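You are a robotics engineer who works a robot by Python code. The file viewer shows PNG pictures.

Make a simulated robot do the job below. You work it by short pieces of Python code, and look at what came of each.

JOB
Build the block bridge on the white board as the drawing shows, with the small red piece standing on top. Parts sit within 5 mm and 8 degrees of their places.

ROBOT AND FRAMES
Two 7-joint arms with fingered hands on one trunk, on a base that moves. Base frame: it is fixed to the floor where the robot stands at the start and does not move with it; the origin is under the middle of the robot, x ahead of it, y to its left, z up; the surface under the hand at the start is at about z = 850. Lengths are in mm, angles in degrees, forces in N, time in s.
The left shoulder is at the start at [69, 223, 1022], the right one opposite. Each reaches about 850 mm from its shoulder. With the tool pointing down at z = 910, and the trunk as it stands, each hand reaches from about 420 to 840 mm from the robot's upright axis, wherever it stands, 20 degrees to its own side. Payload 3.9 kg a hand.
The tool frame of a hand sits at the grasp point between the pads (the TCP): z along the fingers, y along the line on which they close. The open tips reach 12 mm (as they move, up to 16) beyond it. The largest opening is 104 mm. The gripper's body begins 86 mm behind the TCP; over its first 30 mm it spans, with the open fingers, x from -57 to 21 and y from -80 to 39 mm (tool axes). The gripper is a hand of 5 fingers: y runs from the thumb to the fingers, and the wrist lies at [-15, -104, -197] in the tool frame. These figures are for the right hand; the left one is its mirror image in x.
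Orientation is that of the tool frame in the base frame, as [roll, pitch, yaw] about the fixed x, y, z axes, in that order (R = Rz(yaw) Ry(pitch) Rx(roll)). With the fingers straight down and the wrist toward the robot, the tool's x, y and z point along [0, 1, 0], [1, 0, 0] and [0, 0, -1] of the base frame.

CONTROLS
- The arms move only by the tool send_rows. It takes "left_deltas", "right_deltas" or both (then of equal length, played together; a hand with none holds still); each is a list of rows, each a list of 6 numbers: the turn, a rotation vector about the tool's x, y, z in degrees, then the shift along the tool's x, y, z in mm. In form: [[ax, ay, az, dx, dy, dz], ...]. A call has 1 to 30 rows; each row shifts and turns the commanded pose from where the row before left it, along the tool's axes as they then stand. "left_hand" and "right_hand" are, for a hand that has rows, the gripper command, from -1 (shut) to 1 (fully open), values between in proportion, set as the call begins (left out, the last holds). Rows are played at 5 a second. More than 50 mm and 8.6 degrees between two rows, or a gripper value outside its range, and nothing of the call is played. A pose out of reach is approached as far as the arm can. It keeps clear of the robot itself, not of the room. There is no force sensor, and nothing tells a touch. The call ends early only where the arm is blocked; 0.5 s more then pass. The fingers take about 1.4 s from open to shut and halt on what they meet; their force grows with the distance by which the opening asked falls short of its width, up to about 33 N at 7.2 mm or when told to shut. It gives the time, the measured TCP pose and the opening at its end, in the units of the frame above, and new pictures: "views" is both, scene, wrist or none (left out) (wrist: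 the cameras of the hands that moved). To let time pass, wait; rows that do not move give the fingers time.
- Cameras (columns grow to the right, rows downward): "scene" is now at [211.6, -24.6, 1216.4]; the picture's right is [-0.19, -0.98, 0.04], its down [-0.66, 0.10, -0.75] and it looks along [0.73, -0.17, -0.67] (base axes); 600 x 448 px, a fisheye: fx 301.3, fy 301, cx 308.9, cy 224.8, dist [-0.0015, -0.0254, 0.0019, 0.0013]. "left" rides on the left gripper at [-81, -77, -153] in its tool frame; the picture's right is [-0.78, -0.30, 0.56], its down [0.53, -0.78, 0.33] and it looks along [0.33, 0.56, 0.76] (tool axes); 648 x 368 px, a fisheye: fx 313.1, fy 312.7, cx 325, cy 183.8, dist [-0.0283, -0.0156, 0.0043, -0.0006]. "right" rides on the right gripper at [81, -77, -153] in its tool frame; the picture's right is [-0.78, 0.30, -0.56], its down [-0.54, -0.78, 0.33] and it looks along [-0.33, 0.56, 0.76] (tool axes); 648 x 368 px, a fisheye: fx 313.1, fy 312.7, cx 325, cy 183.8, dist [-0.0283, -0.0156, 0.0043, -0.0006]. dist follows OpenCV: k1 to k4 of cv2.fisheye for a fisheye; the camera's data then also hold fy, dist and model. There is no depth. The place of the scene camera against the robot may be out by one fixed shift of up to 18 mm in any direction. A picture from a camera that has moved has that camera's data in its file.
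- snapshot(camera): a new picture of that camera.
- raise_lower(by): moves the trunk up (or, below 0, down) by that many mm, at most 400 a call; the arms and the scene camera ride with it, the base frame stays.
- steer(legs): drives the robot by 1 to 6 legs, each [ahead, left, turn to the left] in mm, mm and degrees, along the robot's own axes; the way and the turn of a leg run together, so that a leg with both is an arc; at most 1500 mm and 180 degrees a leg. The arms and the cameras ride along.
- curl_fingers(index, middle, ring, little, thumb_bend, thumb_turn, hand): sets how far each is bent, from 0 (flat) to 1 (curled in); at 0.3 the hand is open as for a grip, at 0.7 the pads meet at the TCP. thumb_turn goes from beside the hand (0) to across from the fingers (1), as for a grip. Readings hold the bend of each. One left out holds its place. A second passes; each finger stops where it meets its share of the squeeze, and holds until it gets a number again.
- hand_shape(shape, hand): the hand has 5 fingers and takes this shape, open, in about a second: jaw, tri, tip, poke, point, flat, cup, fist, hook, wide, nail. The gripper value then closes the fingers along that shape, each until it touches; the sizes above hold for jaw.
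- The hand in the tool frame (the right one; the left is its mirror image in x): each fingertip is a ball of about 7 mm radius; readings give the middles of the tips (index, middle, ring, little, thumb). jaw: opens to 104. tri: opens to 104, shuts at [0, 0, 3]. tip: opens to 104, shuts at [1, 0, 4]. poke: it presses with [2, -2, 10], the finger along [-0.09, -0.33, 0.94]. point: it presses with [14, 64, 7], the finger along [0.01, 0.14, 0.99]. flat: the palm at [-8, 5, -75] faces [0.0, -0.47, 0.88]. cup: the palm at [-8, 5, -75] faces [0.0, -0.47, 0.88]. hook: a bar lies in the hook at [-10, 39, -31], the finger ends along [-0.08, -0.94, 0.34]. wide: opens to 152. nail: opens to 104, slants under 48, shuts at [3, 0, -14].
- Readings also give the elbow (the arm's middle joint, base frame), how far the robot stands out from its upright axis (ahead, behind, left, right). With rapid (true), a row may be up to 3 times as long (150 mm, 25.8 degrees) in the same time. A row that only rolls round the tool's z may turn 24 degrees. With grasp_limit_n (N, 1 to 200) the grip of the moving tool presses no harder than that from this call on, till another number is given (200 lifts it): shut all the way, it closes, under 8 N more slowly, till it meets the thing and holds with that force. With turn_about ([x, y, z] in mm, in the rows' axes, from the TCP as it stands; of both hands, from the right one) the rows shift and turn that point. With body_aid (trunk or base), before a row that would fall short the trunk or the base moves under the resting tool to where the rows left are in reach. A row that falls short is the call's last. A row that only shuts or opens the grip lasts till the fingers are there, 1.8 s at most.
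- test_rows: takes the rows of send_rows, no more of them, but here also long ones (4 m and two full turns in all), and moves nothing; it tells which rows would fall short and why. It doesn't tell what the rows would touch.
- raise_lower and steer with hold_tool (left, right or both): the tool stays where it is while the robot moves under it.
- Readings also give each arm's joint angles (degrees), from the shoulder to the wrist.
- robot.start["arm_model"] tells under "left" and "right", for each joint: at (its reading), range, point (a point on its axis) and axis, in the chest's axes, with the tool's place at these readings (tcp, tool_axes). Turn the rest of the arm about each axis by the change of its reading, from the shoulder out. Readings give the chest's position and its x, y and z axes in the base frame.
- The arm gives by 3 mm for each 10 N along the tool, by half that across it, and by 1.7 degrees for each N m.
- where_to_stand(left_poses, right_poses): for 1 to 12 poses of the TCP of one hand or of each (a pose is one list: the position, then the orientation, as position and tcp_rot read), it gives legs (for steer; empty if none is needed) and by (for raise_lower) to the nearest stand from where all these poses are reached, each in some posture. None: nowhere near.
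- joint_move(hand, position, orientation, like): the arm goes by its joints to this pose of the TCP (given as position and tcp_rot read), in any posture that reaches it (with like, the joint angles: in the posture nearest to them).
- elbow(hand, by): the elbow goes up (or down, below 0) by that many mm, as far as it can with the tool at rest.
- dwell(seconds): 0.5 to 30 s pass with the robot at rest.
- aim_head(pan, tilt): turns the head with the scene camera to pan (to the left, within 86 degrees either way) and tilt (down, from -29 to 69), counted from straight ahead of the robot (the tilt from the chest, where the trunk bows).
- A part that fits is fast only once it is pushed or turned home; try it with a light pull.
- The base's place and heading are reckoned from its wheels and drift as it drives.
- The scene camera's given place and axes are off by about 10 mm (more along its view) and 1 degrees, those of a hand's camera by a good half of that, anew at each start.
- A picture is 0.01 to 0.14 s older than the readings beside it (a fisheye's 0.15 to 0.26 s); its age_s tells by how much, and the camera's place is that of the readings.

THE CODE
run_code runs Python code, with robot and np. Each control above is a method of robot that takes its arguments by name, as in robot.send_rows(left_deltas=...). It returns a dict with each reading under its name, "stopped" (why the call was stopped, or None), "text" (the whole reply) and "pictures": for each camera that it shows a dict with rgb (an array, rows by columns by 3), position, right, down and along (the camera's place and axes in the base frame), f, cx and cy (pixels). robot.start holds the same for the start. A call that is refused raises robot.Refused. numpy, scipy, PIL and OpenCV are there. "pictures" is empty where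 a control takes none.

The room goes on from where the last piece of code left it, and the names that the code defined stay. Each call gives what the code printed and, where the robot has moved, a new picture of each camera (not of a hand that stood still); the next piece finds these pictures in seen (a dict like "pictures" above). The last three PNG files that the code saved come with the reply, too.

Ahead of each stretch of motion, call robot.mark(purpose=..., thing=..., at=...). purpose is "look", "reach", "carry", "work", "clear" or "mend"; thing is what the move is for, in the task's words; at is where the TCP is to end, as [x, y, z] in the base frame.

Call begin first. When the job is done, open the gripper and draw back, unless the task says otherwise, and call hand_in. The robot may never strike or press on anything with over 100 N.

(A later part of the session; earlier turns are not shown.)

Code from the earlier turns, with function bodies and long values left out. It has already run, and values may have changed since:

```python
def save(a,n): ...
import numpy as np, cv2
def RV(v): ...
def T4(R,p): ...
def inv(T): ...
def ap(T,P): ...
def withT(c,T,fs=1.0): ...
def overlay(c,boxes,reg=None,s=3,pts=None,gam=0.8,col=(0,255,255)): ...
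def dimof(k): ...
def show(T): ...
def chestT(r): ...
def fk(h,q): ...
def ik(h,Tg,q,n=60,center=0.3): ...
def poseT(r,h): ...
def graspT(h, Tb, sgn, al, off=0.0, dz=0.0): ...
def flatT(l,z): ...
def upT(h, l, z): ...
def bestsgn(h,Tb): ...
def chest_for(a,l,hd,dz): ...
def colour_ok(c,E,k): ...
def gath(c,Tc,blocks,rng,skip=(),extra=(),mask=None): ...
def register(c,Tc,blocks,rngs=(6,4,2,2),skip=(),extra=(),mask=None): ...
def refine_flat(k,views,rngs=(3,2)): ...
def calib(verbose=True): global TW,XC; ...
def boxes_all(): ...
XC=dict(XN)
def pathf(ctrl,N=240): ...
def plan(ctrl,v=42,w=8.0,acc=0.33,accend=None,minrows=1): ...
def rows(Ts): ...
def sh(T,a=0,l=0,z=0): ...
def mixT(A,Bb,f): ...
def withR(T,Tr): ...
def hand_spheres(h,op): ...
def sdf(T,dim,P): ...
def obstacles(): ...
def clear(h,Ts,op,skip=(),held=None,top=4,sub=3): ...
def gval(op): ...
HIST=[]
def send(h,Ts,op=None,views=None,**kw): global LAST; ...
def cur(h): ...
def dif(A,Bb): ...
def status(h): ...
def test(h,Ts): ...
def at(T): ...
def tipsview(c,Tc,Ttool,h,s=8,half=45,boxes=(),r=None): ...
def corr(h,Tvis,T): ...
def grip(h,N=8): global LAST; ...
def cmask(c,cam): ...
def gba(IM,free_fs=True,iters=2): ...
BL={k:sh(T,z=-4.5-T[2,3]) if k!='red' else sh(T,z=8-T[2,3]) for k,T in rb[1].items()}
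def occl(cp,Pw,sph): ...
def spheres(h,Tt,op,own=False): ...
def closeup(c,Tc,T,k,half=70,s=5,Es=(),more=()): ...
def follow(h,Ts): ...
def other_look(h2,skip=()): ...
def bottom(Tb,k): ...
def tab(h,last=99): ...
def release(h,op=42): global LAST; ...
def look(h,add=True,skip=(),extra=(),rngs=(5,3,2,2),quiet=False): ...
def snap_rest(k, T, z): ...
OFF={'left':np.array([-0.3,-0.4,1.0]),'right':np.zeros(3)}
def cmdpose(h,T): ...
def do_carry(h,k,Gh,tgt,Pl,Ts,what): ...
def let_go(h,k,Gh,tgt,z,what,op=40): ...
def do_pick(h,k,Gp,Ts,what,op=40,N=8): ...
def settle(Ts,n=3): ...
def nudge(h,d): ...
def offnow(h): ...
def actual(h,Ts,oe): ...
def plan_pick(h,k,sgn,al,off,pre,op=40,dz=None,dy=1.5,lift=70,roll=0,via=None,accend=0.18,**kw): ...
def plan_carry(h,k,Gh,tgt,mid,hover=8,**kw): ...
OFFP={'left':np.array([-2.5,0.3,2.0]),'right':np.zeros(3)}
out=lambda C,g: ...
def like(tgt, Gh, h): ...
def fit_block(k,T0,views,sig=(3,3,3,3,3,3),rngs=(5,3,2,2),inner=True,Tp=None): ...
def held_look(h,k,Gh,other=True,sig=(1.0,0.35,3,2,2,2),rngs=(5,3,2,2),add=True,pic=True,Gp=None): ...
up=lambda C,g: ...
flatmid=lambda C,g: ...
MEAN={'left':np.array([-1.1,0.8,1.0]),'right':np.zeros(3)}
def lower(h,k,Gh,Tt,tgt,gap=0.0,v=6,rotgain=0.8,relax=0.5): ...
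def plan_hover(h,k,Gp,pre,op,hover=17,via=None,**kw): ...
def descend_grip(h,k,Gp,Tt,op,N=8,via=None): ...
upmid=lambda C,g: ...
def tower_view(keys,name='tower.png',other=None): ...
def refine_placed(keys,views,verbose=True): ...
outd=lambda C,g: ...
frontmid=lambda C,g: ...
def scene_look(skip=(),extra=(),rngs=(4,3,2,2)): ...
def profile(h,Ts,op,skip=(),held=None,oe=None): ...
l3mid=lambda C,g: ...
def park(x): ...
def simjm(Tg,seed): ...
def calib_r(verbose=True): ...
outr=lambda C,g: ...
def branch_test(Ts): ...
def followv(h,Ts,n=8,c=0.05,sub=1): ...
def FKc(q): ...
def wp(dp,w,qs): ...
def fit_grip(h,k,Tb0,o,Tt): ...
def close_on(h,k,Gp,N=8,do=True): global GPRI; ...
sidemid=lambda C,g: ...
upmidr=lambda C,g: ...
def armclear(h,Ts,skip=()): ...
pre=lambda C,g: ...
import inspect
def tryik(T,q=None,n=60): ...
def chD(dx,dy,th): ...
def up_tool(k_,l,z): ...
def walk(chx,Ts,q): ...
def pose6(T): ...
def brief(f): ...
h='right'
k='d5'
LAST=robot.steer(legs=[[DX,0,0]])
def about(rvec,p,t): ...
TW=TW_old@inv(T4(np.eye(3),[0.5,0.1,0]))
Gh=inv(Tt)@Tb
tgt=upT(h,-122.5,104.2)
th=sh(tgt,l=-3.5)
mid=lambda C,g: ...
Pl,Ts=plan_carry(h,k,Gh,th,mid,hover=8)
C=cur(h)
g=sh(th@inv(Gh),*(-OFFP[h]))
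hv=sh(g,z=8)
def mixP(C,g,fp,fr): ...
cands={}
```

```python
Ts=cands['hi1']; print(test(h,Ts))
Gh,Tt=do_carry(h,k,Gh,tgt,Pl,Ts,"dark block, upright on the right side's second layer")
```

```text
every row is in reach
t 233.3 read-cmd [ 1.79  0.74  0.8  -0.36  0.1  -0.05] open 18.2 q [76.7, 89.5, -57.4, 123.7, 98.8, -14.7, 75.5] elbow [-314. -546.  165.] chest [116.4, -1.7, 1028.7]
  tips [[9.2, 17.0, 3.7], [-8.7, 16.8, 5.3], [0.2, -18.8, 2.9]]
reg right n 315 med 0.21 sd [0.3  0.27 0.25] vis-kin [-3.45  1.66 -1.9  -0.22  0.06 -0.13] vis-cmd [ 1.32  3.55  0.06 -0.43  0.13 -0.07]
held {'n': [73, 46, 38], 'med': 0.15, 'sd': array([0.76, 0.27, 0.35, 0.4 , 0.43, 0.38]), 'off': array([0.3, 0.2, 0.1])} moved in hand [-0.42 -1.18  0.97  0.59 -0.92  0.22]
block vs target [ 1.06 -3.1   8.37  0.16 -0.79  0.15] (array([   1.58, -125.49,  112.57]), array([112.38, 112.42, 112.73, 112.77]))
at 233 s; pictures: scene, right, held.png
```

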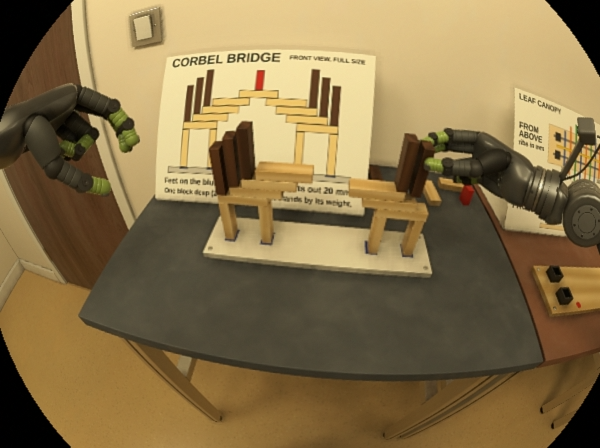

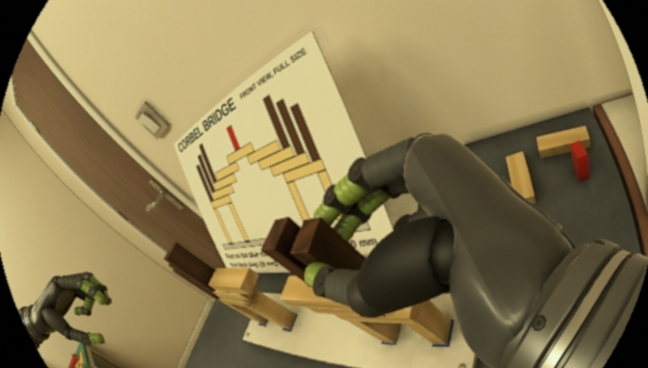

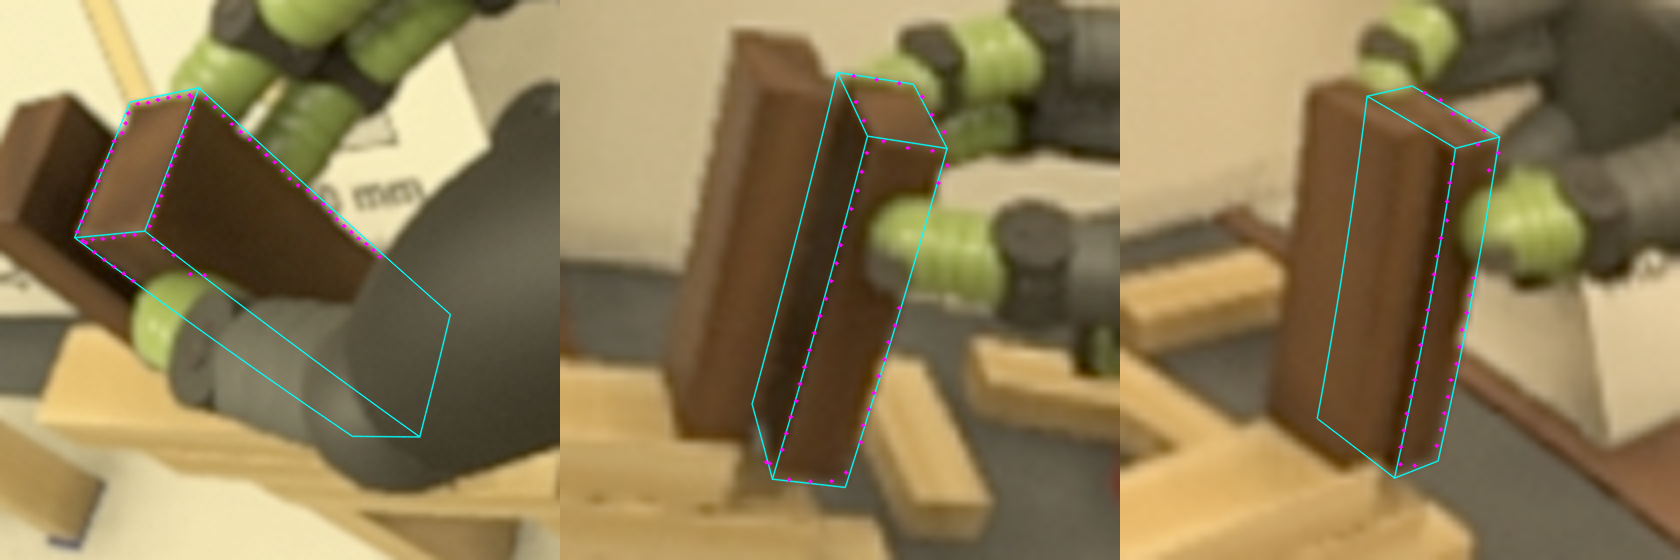

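```python
MEAN['right']=np.array([0.4,2.6,0.4])
Gh,Tt=lower(h,k,Gh,Tt,tgt,gap=-0.3,relax=0.4,v=5)
```

```text
t 235.0 read-cmd [ 1.68  0.48  0.87 -0.09 -0.14  0.13] open 18.2 q [75.8, 89.2, -58.0, 123.9, 96.7, -13.9, 77.3] elbow [-314. -545.  160.] chest [116.3, -1.6, 1028.8]
  tips [[9.2, 17.0, 3.7], [-8.7, 16.8, 5.3], [0.2, -18.8, 2.9]]
reg right n 334 med 0.18 sd [0.27 0.23 0.21] vis-kin [-2.41  1.93 -1.79 -0.15  0.1  -0.13] vis-cmd [ 1.47  2.56  0.26 -0.3  -0.03  0.03]
held {'n': [72, 43, 18], 'med': 0.23, 'sd': array([0.82, 0.29, 0.4 , 0.43, 0.46, 0.38]), 'off': array([0.3, 0.1, 0.1])} moved in hand [-0.17  0.18  0.25  0.14  0.59  0.15]
block vs target [ 0.4  -0.38  0.17  0.3   0.27  0.28] (array([   0.22, -122.69,  104.37]), array([104.28, 104.35, 104.39, 104.47]))
at 235 s; pictures: scene, right, held.png
```

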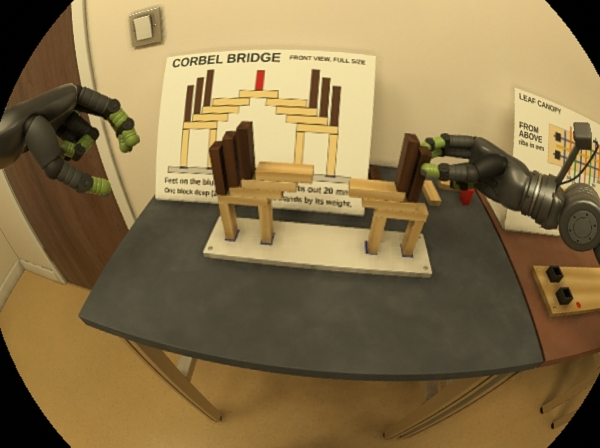

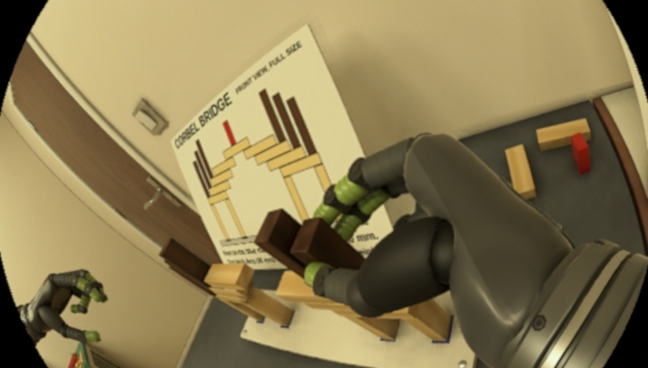

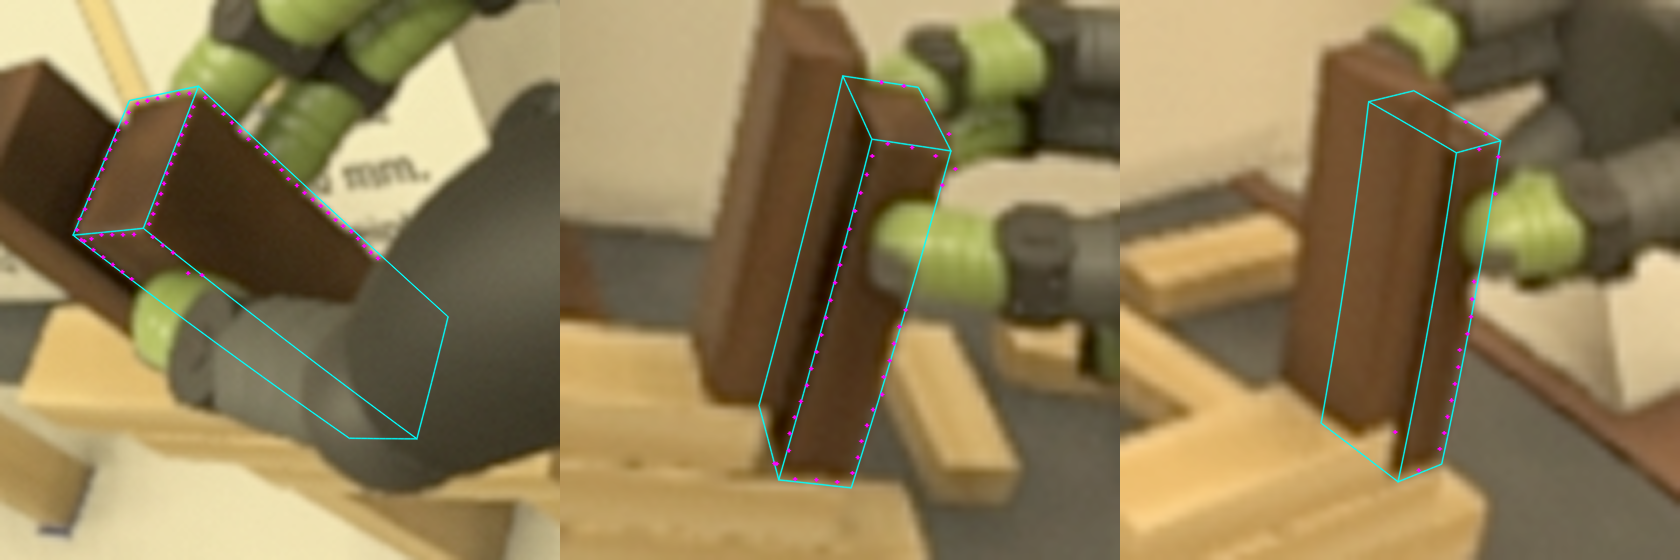

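```python
C=cur(h); send(h,[C,sh(C,z=-0.55),sh(C,z=-0.55)]); status(h)
let_go(h,k,Gh,tgt,104.1,"dark block on the right side's second layer",op=42)
```

```text
t 235.9 read-cmd [ 2.59  1.67  2.02 -0.09 -0.14  0.13] open 17.9 q [75.7, 89.1, -58.0, 124.0, 96.0, -13.8, 77.8] elbow [-312. -544.  159.] chest [116.2, -1.5, 1028.8]
  tips [[9.2, 17.0, 3.7], [-8.2, 16.4, 4.4], [1.1, -17.7, 2.1]]
t 237.7 read-cmd [ 2.71  1.6   1.52 -0.09 -0.14  0.13] open 41.3 q [75.7, 89.1, -58.0, 124.0, 96.0, -13.8, 77.8] elbow [-312. -544.  159.] chest [116.4, -1.6, 1028.7]
  tips [[9.1, 27.6, 3.5], [-7.7, 28.9, 4.5], [0.3, -29.2, 3.4]]
reg right n 334 med 0.23 sd [0.31 0.26 0.22] vis-kin [-2.    2.24 -1.73 -0.33  0.01 -0.19] vis-cmd [ 1.67  3.41 -0.22 -0.37  0.05  0.03]
held {'n': [93, 42, 23], 'med': 0.16, 'sd': array([0.6 , 0.25, 0.33, 0.44, 0.43, 0.37]), 'off': array([0.6, 0.3, 0.1])} moved in hand [-0.1  -0.11  0.98 -0.41 -0.19  0.59]
FREE block vs target [ 0.48  0.33  0.11 -0.19  0.17  0.87] (array([   0.37, -122.29,  104.31]), array([104.25, 104.3 , 104.33, 104.37]))
at 238 s; pictures: scene, right, held.png
```

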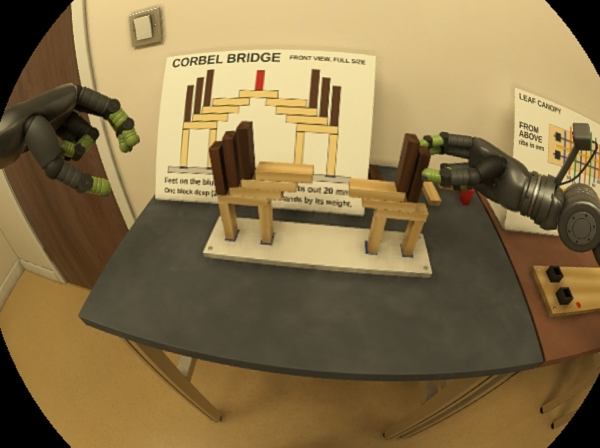

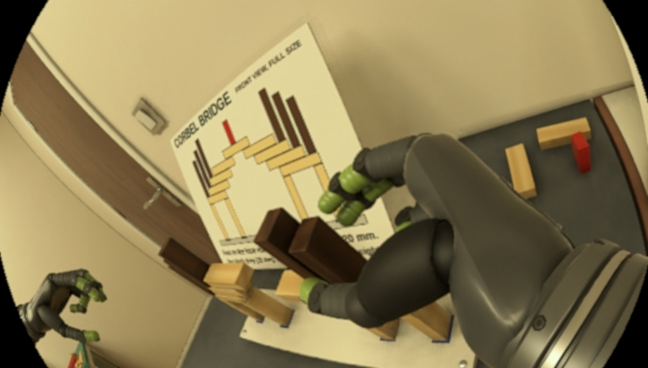

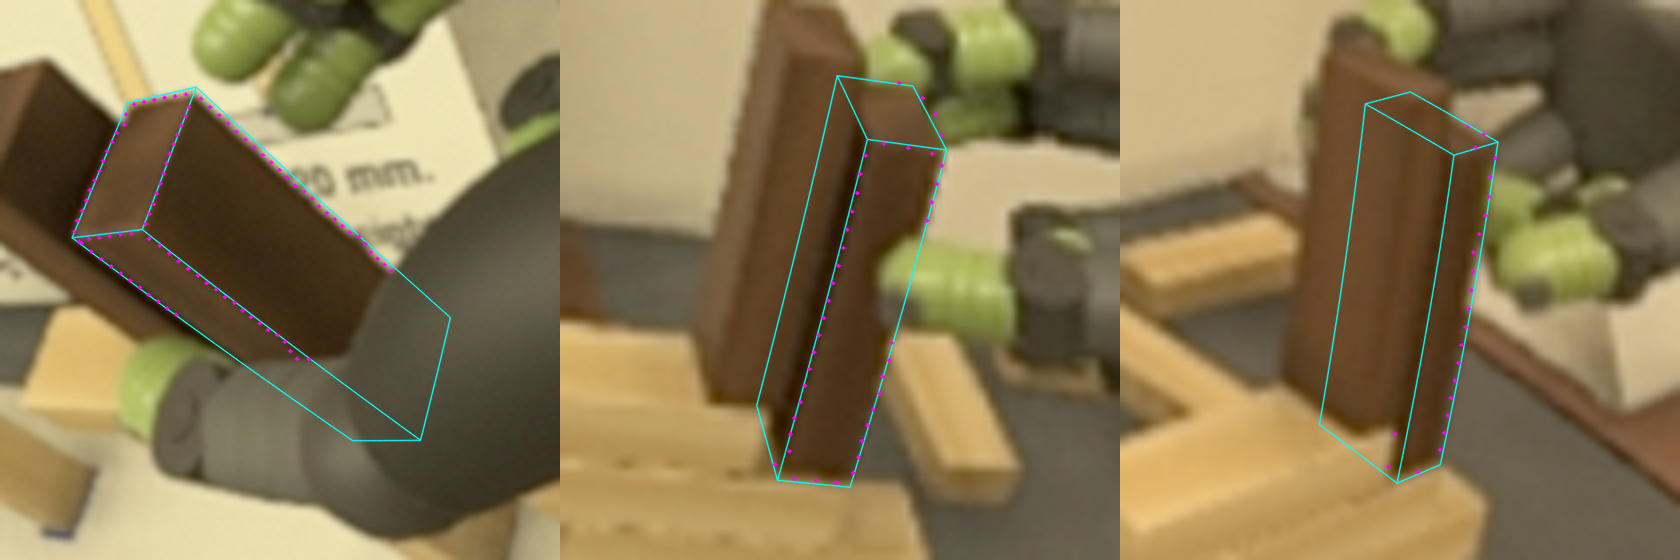

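```python
k='d6'; OFF['right']=np.array([0.6,2.0,1.4])
print(show(BL[k])); print({kk:(show(v[0]).round(1),v[1]) for kk,v in obstacles().items() if kk not in BL})
for roll in(0,4,8):
  for op in (34,37):
    Gp=graspT(h,BL[k],1,12,21,7.4)@T4(RV(np.array([roll,0,0.])),[0,-0.3,0])
    print(roll,op,show(Gp),clear(h,[Gp,Gp],op,top=5,sub=1),'\n    hover',clear(h,[sh(Gp,z=18)]*2,op,top=3,sub=1))
```

```text
[ 219.4 -107.    -4.5    0.     0.  -176.6]
{'board': (array([ 0.,  0., -6.,  0.,  0.,  0.]), (90, 360, 12)), 'panel': (array([169.5, 135. , 120. ,   0. ,  30.5,   0. ]), (3, 423, 304)), 'table': (array([  40., -300.,  -32.,    0.,    0.,    0.]), (490, 1320, 40)), 'wall': (array([337.,   0., 300.,   0.,   0.,   0.]), (100, 2000, 1500)), 'foot': (array([188., 135., -10.,   0.,   0.,   0.]), (194, 423, 4)), 'sign2': (array([ 183. , -595. ,  145. ,    0. ,   30.5,    0. ]), (4, 430, 365)), 'jig': (array([ -45., -600.,    5.,    0.,    0.,    0.]), (110, 370, 40))}
0 34 [ 198.5 -108.6    2.9  180.    12.  -176.6] [(2.8, 'table', 'idx', 0.0), (3.3, 'foot', 'idx', 0.0), (3.8, 'd6', 'thumb', 0.0), (8.0, 'panel', 'body', 0.0), (48.4, 'wall', 'lit', 0.0)] 
    hover [(1.1, 'panel', 'idxK', 0.0), (10.0, 'd6', 'idx', 0.0), (18.3, 'foot', 'idx', 0.0)]
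0 37 [ 198.5 -108.6    2.9  180.    12.  -176.6] [(2.1, 'foot', 'idx', 0.0), (2.8, 'table', 'idx', 0.0), (5.3, 'd6', 'thumb', 0.0), (8.0, 'panel', 'body', 0.0), (48.4, 'wall', 'lit', 0.0)] 
    hover [(1.1, 'panel', 'idxK', 0.0), (11.0, 'd6', 'idx', 0.0), (17.8, 'foot', 'idx', 0.0)]
4 34 [ 198.5 -108.6    2.9 -176.    12.  -176.6] [(1.2, 'table', 'idx', 0.0), (2.8, 'foot', 'idx', 0.0), (3.9, 'd6', 'thumb', 0.0), (5.3, 'panel', 'body', 0.0), (48.2, 'wall', 'lit', 0.0)] 
    hover [(-2.5, 'panel', 'body', 0.0), (8.6, 'd6', 'idx', 0.0), (16.9, 'foot', 'idx', 0.0)]
4 37 [ 198.5 -108.6    2.9 -176.    12.  -176.6] [(1.1, 'table', 'idx', 0.0), (1.4, 'foot', 'idx', 0.0), (5.3, 'panel', 'body', 0.0), (5.4, 'd6', 'thumb', 0.0), (48.2, 'wall', 'lit', 0.0)] 
    hover [(-2.5, 'panel', 'body', 0.0), (9.6, 'd6', 'idx', 0.0), (16.3, 'foot', 'idx', 0.0)]
8 34 [ 198.5 -108.6    2.9 -172.    12.  -176.6] [(-0.4, 'table', 'idx', 0.0), (2.6, 'foot', 'idx', 0.0), (3.5, 'd6', 'idx', 0.0), (4.5, 'panel', 'body', 0.0), (48.0, 'wall', 'lit', 0.0)] 
    hover [(-4.4, 'panel', 'body', 0.0), (7.2, 'd6', 'idx', 0.0), (15.5, 'foot', 'idx', 0.0)]
8 37 [ 198.5 -108.6    2.9 -172.    12.  -176.6] [(-0.6, 'table', 'idx', 0.0), (1.1, 'foot', 'idx', 0.0), (4.5, 'panel', 'body', 0.0), (5.0, 'd6', 'idx', 0.0), (48.0, 'wall', 'lit', 0.0)] 
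    hover [(-4.4, 'panel', 'body', 0.0), (8.2, 'd6', 'idx', 0.0), (14.8, 'foot', 'idx', 0.0)]
at 238 s; pictures: none, as the robot has not moved
```

```python
for roll,dz in((0,7.4),(-4,6.6),(-6,6.4)):
  for off in (21,16,12):
    op=35
    Gp=graspT(h,BL[k],1,12,off,dz)@T4(RV(np.array([roll,0,0.])),[0,-0.3,0])
    print(roll,off,show(Gp),[(a,b,c_) for a,b,c_,_ in clear(h,[Gp,Gp],op,top=5,sub=1)],'\n    hover',[(a,b,c_) for a,b,c_,_ in clear(h,[sh(Gp,z=18,l=-3)]*2,op,top=2,sub=1)])
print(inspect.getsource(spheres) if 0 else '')
Gp=graspT(h,BL[k],1,12,16,6.6)@T4(RV(np.array([-4,0,0.])),[0,-0.3,0])
S=spheres(h,np.eye(4),35); print(type(S)); 
try: print(np.round(np.array(S),0))
except Exception as e: print(S)
```

```text
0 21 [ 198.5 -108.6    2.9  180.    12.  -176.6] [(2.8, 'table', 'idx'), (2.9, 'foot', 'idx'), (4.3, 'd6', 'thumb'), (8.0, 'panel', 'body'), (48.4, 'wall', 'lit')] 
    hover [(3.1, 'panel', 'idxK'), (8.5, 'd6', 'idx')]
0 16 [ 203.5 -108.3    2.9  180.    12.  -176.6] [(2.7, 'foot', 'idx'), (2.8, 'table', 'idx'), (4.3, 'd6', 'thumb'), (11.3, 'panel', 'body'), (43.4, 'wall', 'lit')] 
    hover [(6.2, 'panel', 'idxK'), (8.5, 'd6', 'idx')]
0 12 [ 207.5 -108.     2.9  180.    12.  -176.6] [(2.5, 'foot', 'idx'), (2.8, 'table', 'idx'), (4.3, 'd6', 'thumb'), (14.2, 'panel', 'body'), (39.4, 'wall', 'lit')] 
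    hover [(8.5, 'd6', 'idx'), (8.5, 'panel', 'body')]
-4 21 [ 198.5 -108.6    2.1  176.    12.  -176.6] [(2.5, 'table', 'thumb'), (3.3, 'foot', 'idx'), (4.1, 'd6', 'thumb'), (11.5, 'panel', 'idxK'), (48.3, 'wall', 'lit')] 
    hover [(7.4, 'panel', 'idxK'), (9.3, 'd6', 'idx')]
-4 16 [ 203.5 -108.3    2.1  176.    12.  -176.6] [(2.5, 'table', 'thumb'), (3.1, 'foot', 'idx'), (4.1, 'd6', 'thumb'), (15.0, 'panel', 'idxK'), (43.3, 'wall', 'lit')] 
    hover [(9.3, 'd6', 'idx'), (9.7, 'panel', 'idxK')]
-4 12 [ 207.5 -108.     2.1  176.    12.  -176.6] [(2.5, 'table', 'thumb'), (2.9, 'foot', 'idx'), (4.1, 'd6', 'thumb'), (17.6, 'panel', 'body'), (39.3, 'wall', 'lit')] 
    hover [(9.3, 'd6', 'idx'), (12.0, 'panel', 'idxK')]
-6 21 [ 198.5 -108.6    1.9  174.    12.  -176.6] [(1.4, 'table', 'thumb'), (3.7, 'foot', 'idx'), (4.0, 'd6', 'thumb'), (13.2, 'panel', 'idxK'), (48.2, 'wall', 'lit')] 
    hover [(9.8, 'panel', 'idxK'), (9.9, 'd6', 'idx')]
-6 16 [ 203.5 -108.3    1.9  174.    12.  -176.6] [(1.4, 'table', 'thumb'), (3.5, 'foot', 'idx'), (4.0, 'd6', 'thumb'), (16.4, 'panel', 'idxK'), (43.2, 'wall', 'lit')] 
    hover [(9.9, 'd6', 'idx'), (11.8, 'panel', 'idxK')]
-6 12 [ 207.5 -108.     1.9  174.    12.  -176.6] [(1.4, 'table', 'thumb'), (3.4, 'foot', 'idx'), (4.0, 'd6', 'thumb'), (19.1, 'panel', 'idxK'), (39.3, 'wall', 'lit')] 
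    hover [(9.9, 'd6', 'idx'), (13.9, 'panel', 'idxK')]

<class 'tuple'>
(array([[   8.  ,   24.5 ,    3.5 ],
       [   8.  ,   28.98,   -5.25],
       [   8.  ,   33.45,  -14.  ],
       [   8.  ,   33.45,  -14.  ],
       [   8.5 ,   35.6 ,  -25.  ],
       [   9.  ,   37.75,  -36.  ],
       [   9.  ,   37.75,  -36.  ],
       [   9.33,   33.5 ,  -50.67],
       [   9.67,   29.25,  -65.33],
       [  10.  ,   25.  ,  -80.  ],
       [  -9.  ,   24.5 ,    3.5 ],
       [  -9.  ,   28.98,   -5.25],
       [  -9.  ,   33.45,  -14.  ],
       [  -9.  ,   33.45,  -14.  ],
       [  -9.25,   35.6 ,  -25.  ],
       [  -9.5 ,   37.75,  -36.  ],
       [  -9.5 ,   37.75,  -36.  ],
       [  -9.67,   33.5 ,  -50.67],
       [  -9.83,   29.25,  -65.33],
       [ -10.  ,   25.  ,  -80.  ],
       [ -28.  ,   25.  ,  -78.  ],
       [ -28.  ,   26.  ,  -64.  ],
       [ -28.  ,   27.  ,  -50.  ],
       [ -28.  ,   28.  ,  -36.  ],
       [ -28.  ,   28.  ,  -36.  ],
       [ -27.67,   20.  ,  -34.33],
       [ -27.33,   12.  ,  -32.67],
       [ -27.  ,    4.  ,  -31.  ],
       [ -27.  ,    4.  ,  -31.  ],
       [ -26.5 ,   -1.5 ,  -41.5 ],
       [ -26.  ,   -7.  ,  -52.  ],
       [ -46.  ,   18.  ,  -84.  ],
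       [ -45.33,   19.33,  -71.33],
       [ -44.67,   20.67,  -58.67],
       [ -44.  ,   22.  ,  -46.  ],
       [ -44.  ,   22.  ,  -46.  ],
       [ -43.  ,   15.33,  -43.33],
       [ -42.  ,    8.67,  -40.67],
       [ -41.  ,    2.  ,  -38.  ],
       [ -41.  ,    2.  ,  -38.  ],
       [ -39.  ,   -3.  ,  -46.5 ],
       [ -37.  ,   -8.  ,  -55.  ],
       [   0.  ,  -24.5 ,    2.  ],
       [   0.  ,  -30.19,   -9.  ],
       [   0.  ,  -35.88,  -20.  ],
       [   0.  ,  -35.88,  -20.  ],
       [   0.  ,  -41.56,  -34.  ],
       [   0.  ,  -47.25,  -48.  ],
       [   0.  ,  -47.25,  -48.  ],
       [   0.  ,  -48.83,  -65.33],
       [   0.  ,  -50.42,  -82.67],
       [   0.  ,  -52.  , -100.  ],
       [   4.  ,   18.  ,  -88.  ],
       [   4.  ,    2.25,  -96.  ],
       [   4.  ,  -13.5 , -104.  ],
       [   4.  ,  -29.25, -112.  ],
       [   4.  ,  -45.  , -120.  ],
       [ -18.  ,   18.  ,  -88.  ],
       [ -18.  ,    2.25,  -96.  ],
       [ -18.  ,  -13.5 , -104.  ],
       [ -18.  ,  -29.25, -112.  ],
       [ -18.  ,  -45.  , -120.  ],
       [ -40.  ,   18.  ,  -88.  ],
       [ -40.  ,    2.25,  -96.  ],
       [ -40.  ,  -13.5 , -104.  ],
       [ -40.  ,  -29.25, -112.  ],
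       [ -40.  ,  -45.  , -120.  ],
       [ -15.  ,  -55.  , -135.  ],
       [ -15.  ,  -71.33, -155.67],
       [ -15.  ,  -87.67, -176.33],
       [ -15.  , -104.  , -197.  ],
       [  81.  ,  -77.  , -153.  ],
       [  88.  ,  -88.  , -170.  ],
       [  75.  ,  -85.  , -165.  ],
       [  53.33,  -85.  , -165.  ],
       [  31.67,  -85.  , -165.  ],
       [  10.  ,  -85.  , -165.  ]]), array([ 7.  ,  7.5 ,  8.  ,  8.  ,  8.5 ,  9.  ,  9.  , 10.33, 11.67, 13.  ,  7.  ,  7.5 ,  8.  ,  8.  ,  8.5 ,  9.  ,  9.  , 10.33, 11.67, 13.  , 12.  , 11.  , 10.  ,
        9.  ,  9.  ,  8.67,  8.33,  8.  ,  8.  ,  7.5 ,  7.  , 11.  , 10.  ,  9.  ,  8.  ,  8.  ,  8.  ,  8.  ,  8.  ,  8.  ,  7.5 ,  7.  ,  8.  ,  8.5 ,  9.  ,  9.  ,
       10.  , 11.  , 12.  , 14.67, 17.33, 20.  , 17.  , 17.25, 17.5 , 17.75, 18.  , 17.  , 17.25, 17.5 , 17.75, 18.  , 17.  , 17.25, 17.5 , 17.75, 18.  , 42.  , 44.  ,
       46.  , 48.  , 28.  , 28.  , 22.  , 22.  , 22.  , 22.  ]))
at 238 s; pictures: none, as the robot has not moved
```

```python
op=35
Gp=graspT(h,BL[k],1,12,16,6.9)@T4(RV(np.array([-3,0,0.])),[0,-0.5,0])
g=sh(Gp,*(-OFF[h])); C=cur(h); hv=sh(g,z=18,l=-3)
Ts=plan([C,sh(C,l=-30,z=10),sh(mixT(C,g,.2),l=-80,z=60),sh(mixT(C,g,.8),l=-85,z=70),sh(g,z=42,l=-58),sh(g,z=24,l=-24),hv],accend=0.2)
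print(len(Ts)-1); profile(h,Ts,42,oe=OFF[h]); armclear(h,Ts); print(test(h,Ts),follow(h,Ts)); print(followv(h,Ts))
print([show(T)[:3].round().tolist() for T in Ts[:6]])
print('down',clear(h,[sh(hv,*OFF[h]),sh(Gp,z=9),Gp],op,top=5,sub=5))
```

```text
21
['6d5', '6d5', '16d5', '32d5', '46d5', '56d5', '66d5', '76d5', '86d5', '84sign2', '73sign2', '62sign2', '53sign2', '46sign2', '40sign2', '37sign2', '42sign2', '40r6', '21d6', '12d6', '10d6', '9panel']
 forearm [(29, 'sign2', 15), (48, 'wall', 21), (86, 'd5', 21)] joint margin 20
every row is in reach (array([101.,  31., -70.,  35., 109., -80., -79.]), np.float64(0.0), array([-105., -305.,  160.]), array([ 184., -229.,  209.]))
[[103, -14, 71], [124, -17, 49], [137, -24, 30], [141, -32, 18], [142, -40, 10], [140, -47, 3], [138, -54, -3], [135, -61, -10], [133, -67, -17], [130, -72, -25], [127, -77, -32], [125, -80, -40], [122, -83, -48], [119, -85, -56], [117, -87, -65], [114, -87, -72], [112, -85, -78], [110, -83, -81], [110, -81, -80], [109, -80, -80], [109, -80, -79]]
[[-0.0, -132.0, 162.0], [0.0, -139.0, 164.0], [5.0, -157.0, 170.0], [15.0, -173.0, 174.0], [28.0, -184.0, 175.0], [41.0, -191.0, 173.0]]
down [(3.2, 'foot', 'idx', 1.0), (3.2, 'table', 'thumb', 1.0), (4.4, 'd6', 'thumb', 0.8), (8.9, 'panel', 'idxK', 0.0), (43.4, 'wall', 'lit', 0.1)]
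at 238 s; pictures: scene
```

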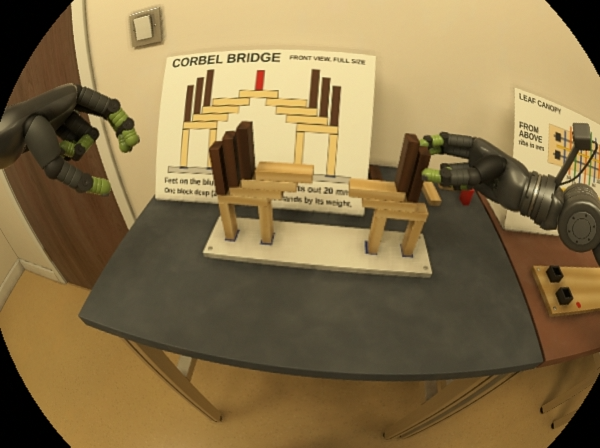

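```python
Ts=plan([C,sh(C,l=-34,z=12),sh(mixT(C,g,.18),l=-68,z=60),sh(mixT(C,g,.8),l=-62,z=55),sh(g,z=38,l=-48),sh(g,z=24,l=-20),hv],accend=0.2)
print(len(Ts)-1); profile(h,Ts,42,oe=OFF[h]); armclear(h,Ts); tt=test(h,Ts); print(tt,follow(h,Ts)); fv=followv(h,Ts); print(fv)
Ta=actual(h,Ts,OFF[h]); cl=clear(h,Ta[2:],42,top=6); print(cl)
if 'every row' in tt and cl[0][0]>8:
    robot.mark(purpose="reach",thing="dark block for the outer right counterweight",at=at(Gp))
    send(h,settle(Ts)); status(h)
    o=look(h,add=False,rngs=(4,3,2,2)); Tt=o['Tc']@inv(XC[h]); print('tool vs grasp',dif(Gp,Tt))
    cc=withT(o['c'],o['Tc']); save(overlay(cc,[(BL[kk],dimof(kk)) for kk in('d6','r6')],(120,100,440,368),4,gam=0.7),'ov.png')
```

```text
20
['6d5', '7d5', '17d5', '32d5', '43d5', '50d5', '58d5', '66d5', '77d5', '83sign2', '72sign2', '61sign2', '52sign2', '45sign2', '43sign2', '47sign2', '42panel', '25d6', '14d6', '10d6', '9panel']
 forearm [(35, 'sign2', 14), (48, 'wall', 20), (80, 'jig', 11)] joint margin 20
every row is in reach (array([101.,  31., -69.,  35., 109., -80., -79.]), np.float64(0.0), array([-105., -305.,  160.]), array([ 184., -229.,  209.]))
[[103, -14, 71], [124, -17, 48], [137, -24, 30], [140, -32, 19], [140, -40, 11], [138, -47, 3], [136, -54, -4], [134, -60, -11], [131, -66, -18], [129, -71, -26], [126, -75, -34], [123, -79, -42], [120, -82, -51], [118, -84, -59], [115, -85, -67], [113, -84, -75], [111, -83, -80], [110, -81, -80], [109, -80, -80], [109, -80, -79]]
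[(8.9, 'panel', 'idxK', 1.0), (10.1, 'd6', 'idx', 0.94), (17.4, 'd5', 'thumb', 0.0), (18.8, 'foot', 'idx', 1.0), (21.0, 'table', 'thumb', 1.0), (34.5, 'd4', 'thumb', 0.0)]
t 242.4 read-cmd [-0.45 -0.43  0.03 -0.2   0.09 -0.34] open 41.4 q [100.0, 31.7, -66.9, 37.5, 106.7, -80.4, -77.6] elbow [-104. -311.  157.] chest [118.5, 2.1, 1028.3]
  tips [[9.1, 27.6, 3.5], [-7.7, 28.9, 4.5], [0.3, -29.2, 3.4]]
reg right n 89 med 0.09 sd [0.49 1.02 0.17] vis-kin [-2.47  1.63 -0.48 -0.34 -0.07 -0.09] vis-cmd [-1.04  0.94  0.53 -0.27  0.43 -0.25]
tool vs grasp [-1.64 -4.06 17.13 -0.27  0.43 -0.25]
at 242 s; pictures: scene, right, ov.png
```

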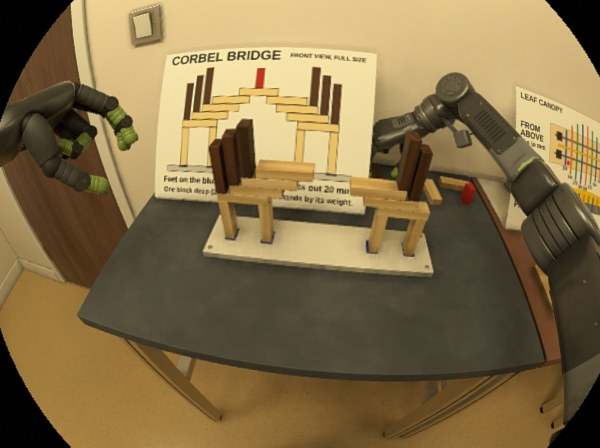

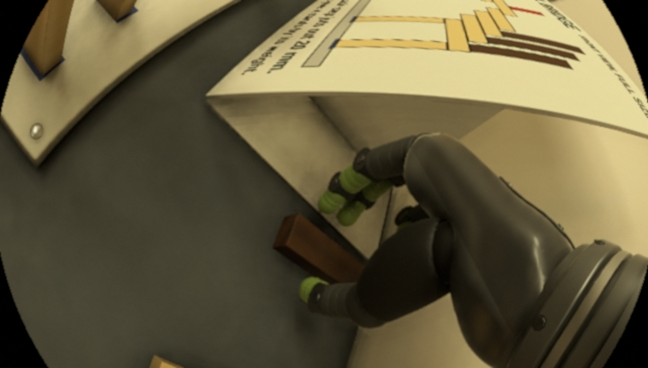

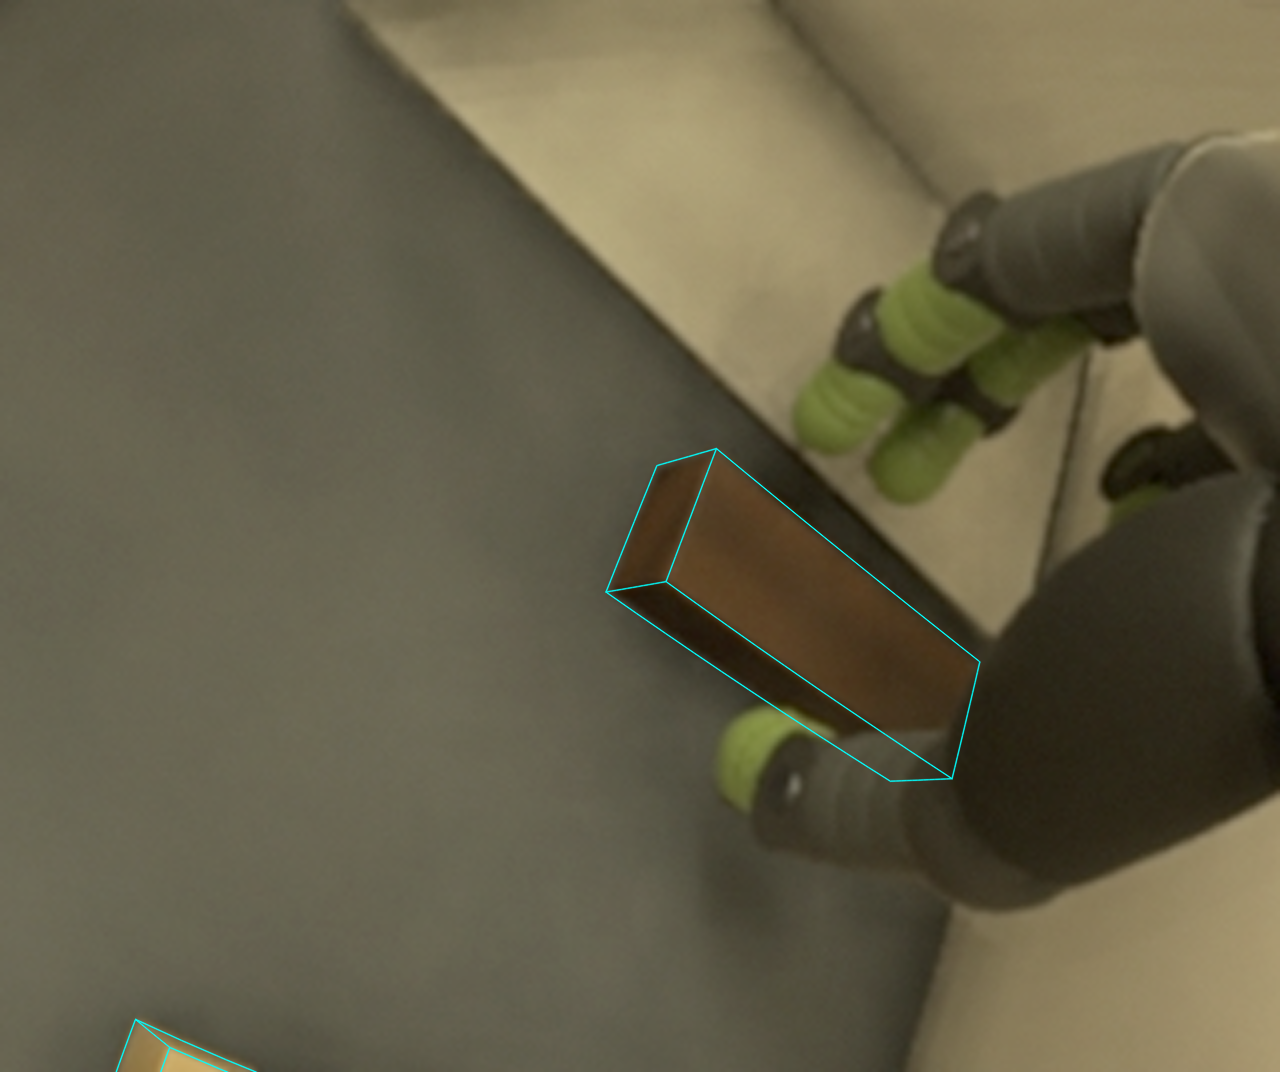

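```python
Thov=Tt.copy(); Chov=cur(h); Rhov=inv(TW)@poseT(LAST,h)
Gh=descend_grip(h,k,sh(Gp,z=-0.2,l=-0.3),Tt,op)
```

```text
t 243.7 read-cmd [ 3.18 -0.02 -0.04  0.14  0.15  0.04] open 35.1 q [98.2, 30.8, -66.1, 36.0, 106.6, -79.1, -80.0] elbow [-103. -309.  148.] chest [118.4, 2.1, 1028.3]
  tips [[8.4, 24.3, 4.2], [-8.1, 23.6, 4.9], [0.4, -26.2, 3.1]]
t 244.8 read-cmd [ 3.13  0.17 -0.24  0.04  0.14  0.02] open 20.7 q [98.3, 30.8, -66.2, 36.0, 106.6, -79.1, -80.0] elbow [-103. -306.  147.] chest [118.5, 2.1, 1028.3]
  tips [[8.7, 16.1, 4.5], [-9.1, 15.9, 3.9], [-1.1, -20.2, 2.7]]
reg right n 10 med 0.05 sd [12.13 14.89 10.08] vis-kin [ 0.16  0.15 -0.08 -0.02  0.02 -0.01] vis-cmd [ 3.24 -0.8  -0.05 -0.04  0.32 -0.07]
tool vs grasp [ 4.28 -1.74 -0.58  0.23 -0.1   0.18]
{'n': [77], 'med': 0.29, 'sd': array([0.36, 0.1 , 0.55, 0.24, 0.36, 0.29]), 'off': array([0.])} block moved [ 2.3  -4.7  -0.17 -0.   -0.03 -0.  ] 
 in hand [ -12.2   -2.6    8.9 -176.7   12.1    0.8] tips on block [[21.7, -18.3, 1.0], [4.4, -18.2, 5.3], [11.9, 18.0, 2.8]]
at 245 s; pictures: scene, right, grip.png
```

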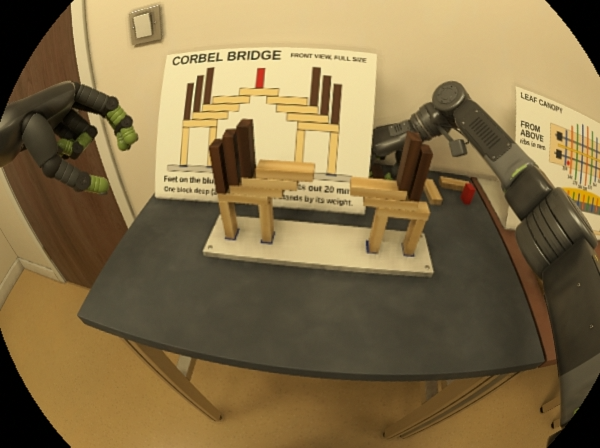

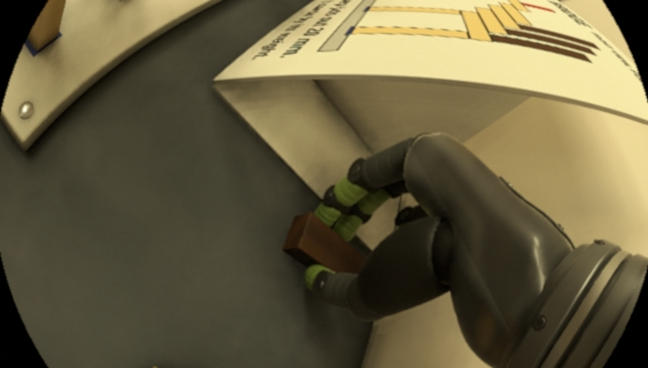

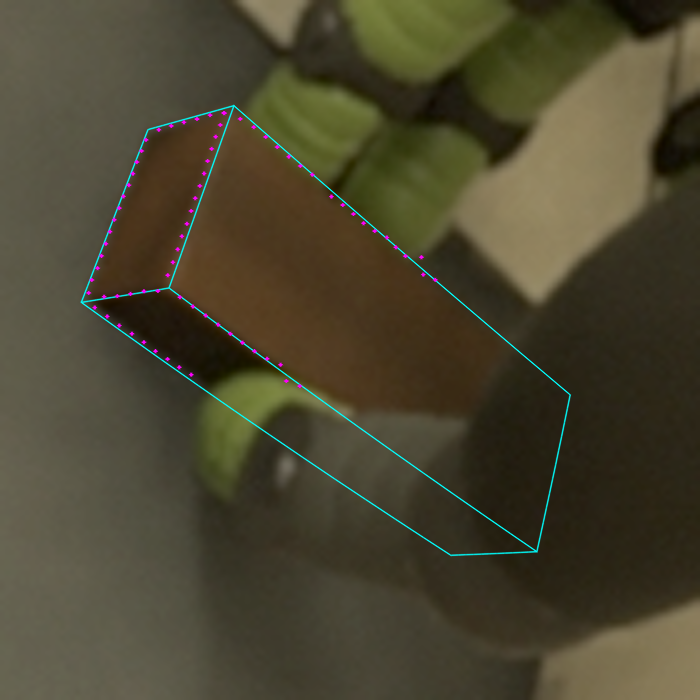

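```python
Gh=Gh@T4(np.eye(3),[0,0,-0.8]); GPRI=Gh.copy()
tgt=upT(h,-142.3,89.2); th=sh(tgt,l=-3)
OFFP['right']=np.array([1.0,2.8,0.2])
C=cur(h); Pl=th@inv(Gh); g=sh(Pl,*(-OFFP[h])); hv=sh(g,z=8)
cands={}
for nm,m_ in dict(
 a=[sh(C,z=16,l=-5),sh(C,z=34,l=-40),sh(mixT(C,g,.2),z=85,l=-62),sh(mixT(C,g,.75),z=100,l=-42),sh(g,z=58,l=-18),sh(g,z=24,l=-4)],
 b=[sh(C,z=16,l=-5),sh(C,z=34,l=-40),sh(mixP(C,g,.2,.25),z=90,l=-55),sh(mixP(C,g,.7,.85),z=115,l=-35),sh(g,z=68,l=-16),sh(g,z=28,l=-3)],
 ).items():
    T_=plan([C]+m_+[hv],acc=0.25,accend=0.22); cands[nm]=T_
    print(nm,len(T_)-1,follow(h,T_)[::2],followv(h,T_)[-6:]); profile(h,T_,25,skip=[k],held=(Gh,dimof(k))); armclear(h,T_)
    print(clear(h,actual(h,T_,OFFP[h])[1:],25,skip=[k],held=(Gh,dimof(k)),top=7))
print('at place',clear(h,[sh(tgt@inv(Gh),z=8),tgt@inv(Gh)],42,skip=[k],top=4))
```

```text
a 21 (array([ 57.,  96., -44., 124., 116.,  -8.,  59.]), array([-339., -549.,  182.])) [[132, -34, 30], [130, -25, 40], [126, -18, 50], [119, -11, 58], [117, -9, 59], [116, -8, 59]]
['-1table', '4table', '17table', '32wall', '44wall', '47sign2', '48sign2', '54sign2', '63sign2', '73sign2', '82d5', '70d5', '60d5', '53d5', '49d5', '44d5', '39d5', '31d5', '24d5', '14d5', '10d5', '8r5']
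 forearm [(42, 'sign2', 5), (47, 'wall', 1), (80, 'jig', 9)] joint margin 20
[(4.4, 'table', 'held', 0.0), (7.7, 'r5', 'held', 1.0), (8.0, 'd5', 'held', 1.0), (8.1, 'r1', 'held', 1.0), (8.1, 'table', 'idx', 0.0), (12.2, 'd5', 'thumb', 1.0), (13.4, 'foot', 'idx', 0.0)]
b 22 (array([ 65.,  95., -52., 124., 112.,  -9.,  63.]), array([-338., -549.,  176.])) [[126, -33, 39], [123, -25, 51], [117, -17, 61], [113, -12, 64], [112, -10, 63], [112, -9, 63]]
['-1table', '4table', '16table', '32wall', '41wall', '48sign2', '44sign2', '46sign2', '51sign2', '60sign2', '69sign2', '80sign2', '75d5', '66d5', '59d5', '54d5', '47d5', '37d5', '28d5', '18d5', '12d5', '9d5', '8r5']
 forearm [(38, 'sign2', 6), (47, 'wall', 1), (75, 'jig', 11)] joint margin 20
[(4.0, 'table', 'held', 0.0), (7.7, 'r5', 'held', 1.0), (7.7, 'table', 'idx', 0.0), (8.0, 'd5', 'held', 1.0), (8.1, 'r1', 'held', 1.0), (12.2, 'd5', 'thumb', 1.0), (13.1, 'foot', 'idx', 0.0)]
at place [(13.2, 'd5', 'thumb', 1.0), (28.6, 'd4', 'thumb', 0.0), (31.7, 'r1', 'mid', 1.0), (35.5, 'r3', 'thumb', 1.0)]
at 245 s; pictures: none, as the robot has not moved
```

```python
q1=np.array(LAST[h+'_joint angles']); ch=inv(TW)@chestT(LAST); Tr=inv(ch)@inv(TW)@poseT(LAST,h)
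def elbow_z(q):
    q,e,m,ps=ik(h,Tr,q,20,0.05); return q,ap(ch,ps[3])
for dq in (0,5,10,15,20):
    q=q1.copy()
    for _ in range(dq): q[2]+=1.5; q,el=elbow_z(q)
    q,el=elbow_z(q); qq=q.copy(); els=[]; 
    ob=obstacles(); best=999
    for T in cands['a']:
        qq,e,m,ps=ik(h,inv(ch)@T,qq,8,0.05); e_,w_=ap(ch,ps[3]),ap(ch,ps[5]); P=e_+(w_-e_)*np.linspace(0,1,12)[:,None]
        best=min(best,min(float((sdf(*ob[n_],P)-55).min()) for n_ in('jig','table')))
    print(dq,q.round(),el.round(),'->',qq.round(),e_.round(),'min clr',round(best))
```

```text
0 [ 98.  30. -66.  34. 106. -80. -81.] [-103. -296.  148.] -> [ 56.  96. -43. 124. 116.  -8.  59.] [-339. -549.  182.] min clr 79
5 [ 97.  29. -61.  34. 102. -81. -81.] [-103. -294.  143.] -> [ 49.  96. -38. 124. 121.  -7.  55.] [-339. -549.  188.] min clr 72
10 [ 96.  29. -58.  34.  99. -82. -81.] [-103. -293.  140.] -> [ 46.  97. -35. 124. 125.  -6.  51.] [-339. -548.  192.] min clr 67
15 [ 96.  29. -56.  34.  97. -82. -81.] [-102. -291.  138.] -> [ 44.  97. -33. 124. 128.  -6.  48.] [-339. -548.  194.] min clr 64
20 [ 95.  28. -54.  34.  96. -83. -81.] [-102. -290.  136.] -> [ 43.  98. -32. 124. 130.  -6.  46.] [-339. -548.  196.] min clr 61
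at 245 s; pictures: none, as the robot has not moved
```

```python
def endq(Ts,q):
    o=[]
    for T in Ts: q,e,m,ps=ik(h,inv(ch)@T,q,8,0.05); o.append((q.copy(),ap(ch,ps[3])))
    return o
for dq in (-10,-20,-30):
    q=q1.copy()
    for _ in range(-dq): q[2]-=1.5; q,el=elbow_z(q)
    o_=endq(cands['a'],q); print(dq,q.round(),el.round(),'->',o_[-1][0].round(),o_[-1][1].round())
o_=endq(cands['b'],q1)
for qq,e_ in o_[8:]: print(qq.round(),e_.round())
for nm,m_ in dict(
 c=[sh(C,z=16,l=-5),sh(C,z=34,l=-40),sh(mixP(C,g,.2,.25),z=90,l=-55),sh(mixP(C,g,.65,.97),z=120,l=-25),sh(g,z=75,l=-10,a=25),sh(g,z=28,l=-3)],
 d=[sh(C,z=16,l=-5),sh(C,z=34,l=-40),sh(mixP(C,g,.2,.25),z=105,l=-55),sh(mixP(C,g,.7,.9),z=145,l=-25),sh(g,z=95,l=-10),sh(g,z=32,l=-3)],
 ).items():
    T_=plan([C]+m_+[hv],acc=0.25,accend=0.22); cands[nm]=T_
    print(nm,len(T_)-1,follow(h,T_)[::2],followv(h,T_)[-6:]); profile(h,T_,25,skip=[k],held=(Gh,dimof(k))); armclear(h,T_)
```

```text
-10 [ 99.  30. -67.  34. 107. -79. -81.] [-103. -297.  150.] -> [ 58.  95. -45. 124. 115.  -8.  60.] [-339. -549.  181.]
-20 [ 99.  30. -67.  34. 108. -79. -81.] [-103. -297.  150.] -> [ 58.  95. -46. 124. 115.  -8.  60.] [-339. -549.  181.]
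-30 [ 99.  30. -67.  34. 108. -79. -82.] [-103. -297.  150.] -> [ 58.  95. -46. 124. 115.  -8.  60.] [-339. -549.  181.]
[ 98.  48. -55.  52. 119. -82. -41.] [-140. -396.  154.]
[ 95.  52. -53.  57. 121. -78. -33.] [-150. -413.  146.]
[ 93.  55. -51.  63. 122. -75. -24.] [-162. -429.  139.]
[ 90.  58. -49.  69. 124. -70. -16.] [-175. -445.  133.]
[ 87.  62. -47.  75. 125. -65.  -7.] [-191. -461.  128.]
[ 84.  66. -45.  81. 126. -60.   1.] [-207. -477.  126.]
[ 81.  70. -44.  87. 127. -54.  10.] [-226. -492.  127.]
[ 78.  75. -44.  93. 128. -47.  19.] [-246. -507.  131.]
[ 76.  79. -44. 100. 128. -40.  28.] [-269. -521.  139.]
[ 74.  85. -45. 107. 126. -33.  39.] [-293. -534.  151.]
[ 73.  91. -47. 115. 123. -25.  51.] [-320. -544.  165.]
[ 69.  95. -48. 122. 117. -17.  61.] [-339. -550.  177.]
[ 67.  95. -50. 124. 113. -12.  64.] [-340. -550.  178.]
[ 65.  95. -51. 124. 112. -10.  63.] [-339. -549.  177.]
[ 65.  95. -52. 124. 112.  -9.  63.] [-338. -549.  176.]
c 22 (array([ 73.,  94., -59., 124., 110., -10.,  64.]), array([-338., -550.,  172.])) [[120, -31, 47], [113, -25, 64], [111, -18, 67], [111, -13, 66], [110, -11, 65], [110, -10, 64]]
['-1table', '4table', '17table', '33wall', '42wall', '46sign2', '42sign2', '43sign2', '48sign2', '55sign2', '62sign2', '72sign2', '83sign2', '75d5', '68d5', '63d5', '53d5', '45d5', '22d5', '15d5', '11d5', '9d5', '8r5']
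 forearm [(37, 'sign2', 6), (47, 'wall', 1), (69, 'jig', 11)] joint margin 20
d 22 (array([ 74.,  94., -61., 124., 110., -10.,  65.]), array([-338., -550.,  171.])) [[118, -33, 53], [112, -25, 67], [110, -18, 69], [110, -13, 67], [110, -11, 65], [110, -10, 65]]
['-1table', '4table', '17table', '32wall', '42panel', '48panel', '48sign2', '52sign2', '59sign2', '68sign2', '79sign2', '83d5', '76d5', '71d5', '67d5', '61d5', '48d5', '30d5', '18d5', '14d5', '11d5', '9d5', '8r5']
 forearm [(43, 'sign2', 6), (47, 'wall', 1), (80, 'jig', 10)] joint margin 20
at 245 s; pictures: none, as the robot has not moved
```

```python
Ts=cands['d']; tt=test(h,Ts); print(tt)
assert 'every row' in tt
Gh,Tt=do_carry(h,k,Gh,tgt,Pl,Ts,"dark block, upright on the outer end of the right lintel")
```

```text
every row is in reach
t 250.0 read-cmd [ 0.53 -0.81  1.17 -0.21  0.04 -0.08] open 19.7 q [83.9, 93.3, -69.2, 124.3, 103.9, -11.2, 70.3] elbow [-334. -550.  165.] chest [117.5, -0.0, 1028.2]
  tips [[8.7, 16.1, 4.5], [-9.1, 15.9, 3.9], [-1.2, -19.8, 3.7]]
reg right n 355 med 0.23 sd [0.42 0.3  0.22] vis-kin [-2.84  2.45 -1.2  -0.26  0.05 -0.15] vis-cmd [ 0.65  1.78 -0.11 -0.22  0.19  0.  ]
held {'n': [84, 49, 36], 'med': 0.18, 'sd': array([0.72, 0.25, 0.3 , 0.41, 0.43, 0.38]), 'off': array([0.5, 0.3, 0.2])} moved in hand [ 1.1  -0.94 -0.36  0.05 -1.07  0.32]
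block vs target [ 0.7  -5.01  7.31 -0.17 -0.88  0.32] (array([   1.28, -147.42,   96.51]), array([96.3 , 96.34, 96.68, 96.73]))
at 250 s; pictures: scene, right, held.png
```

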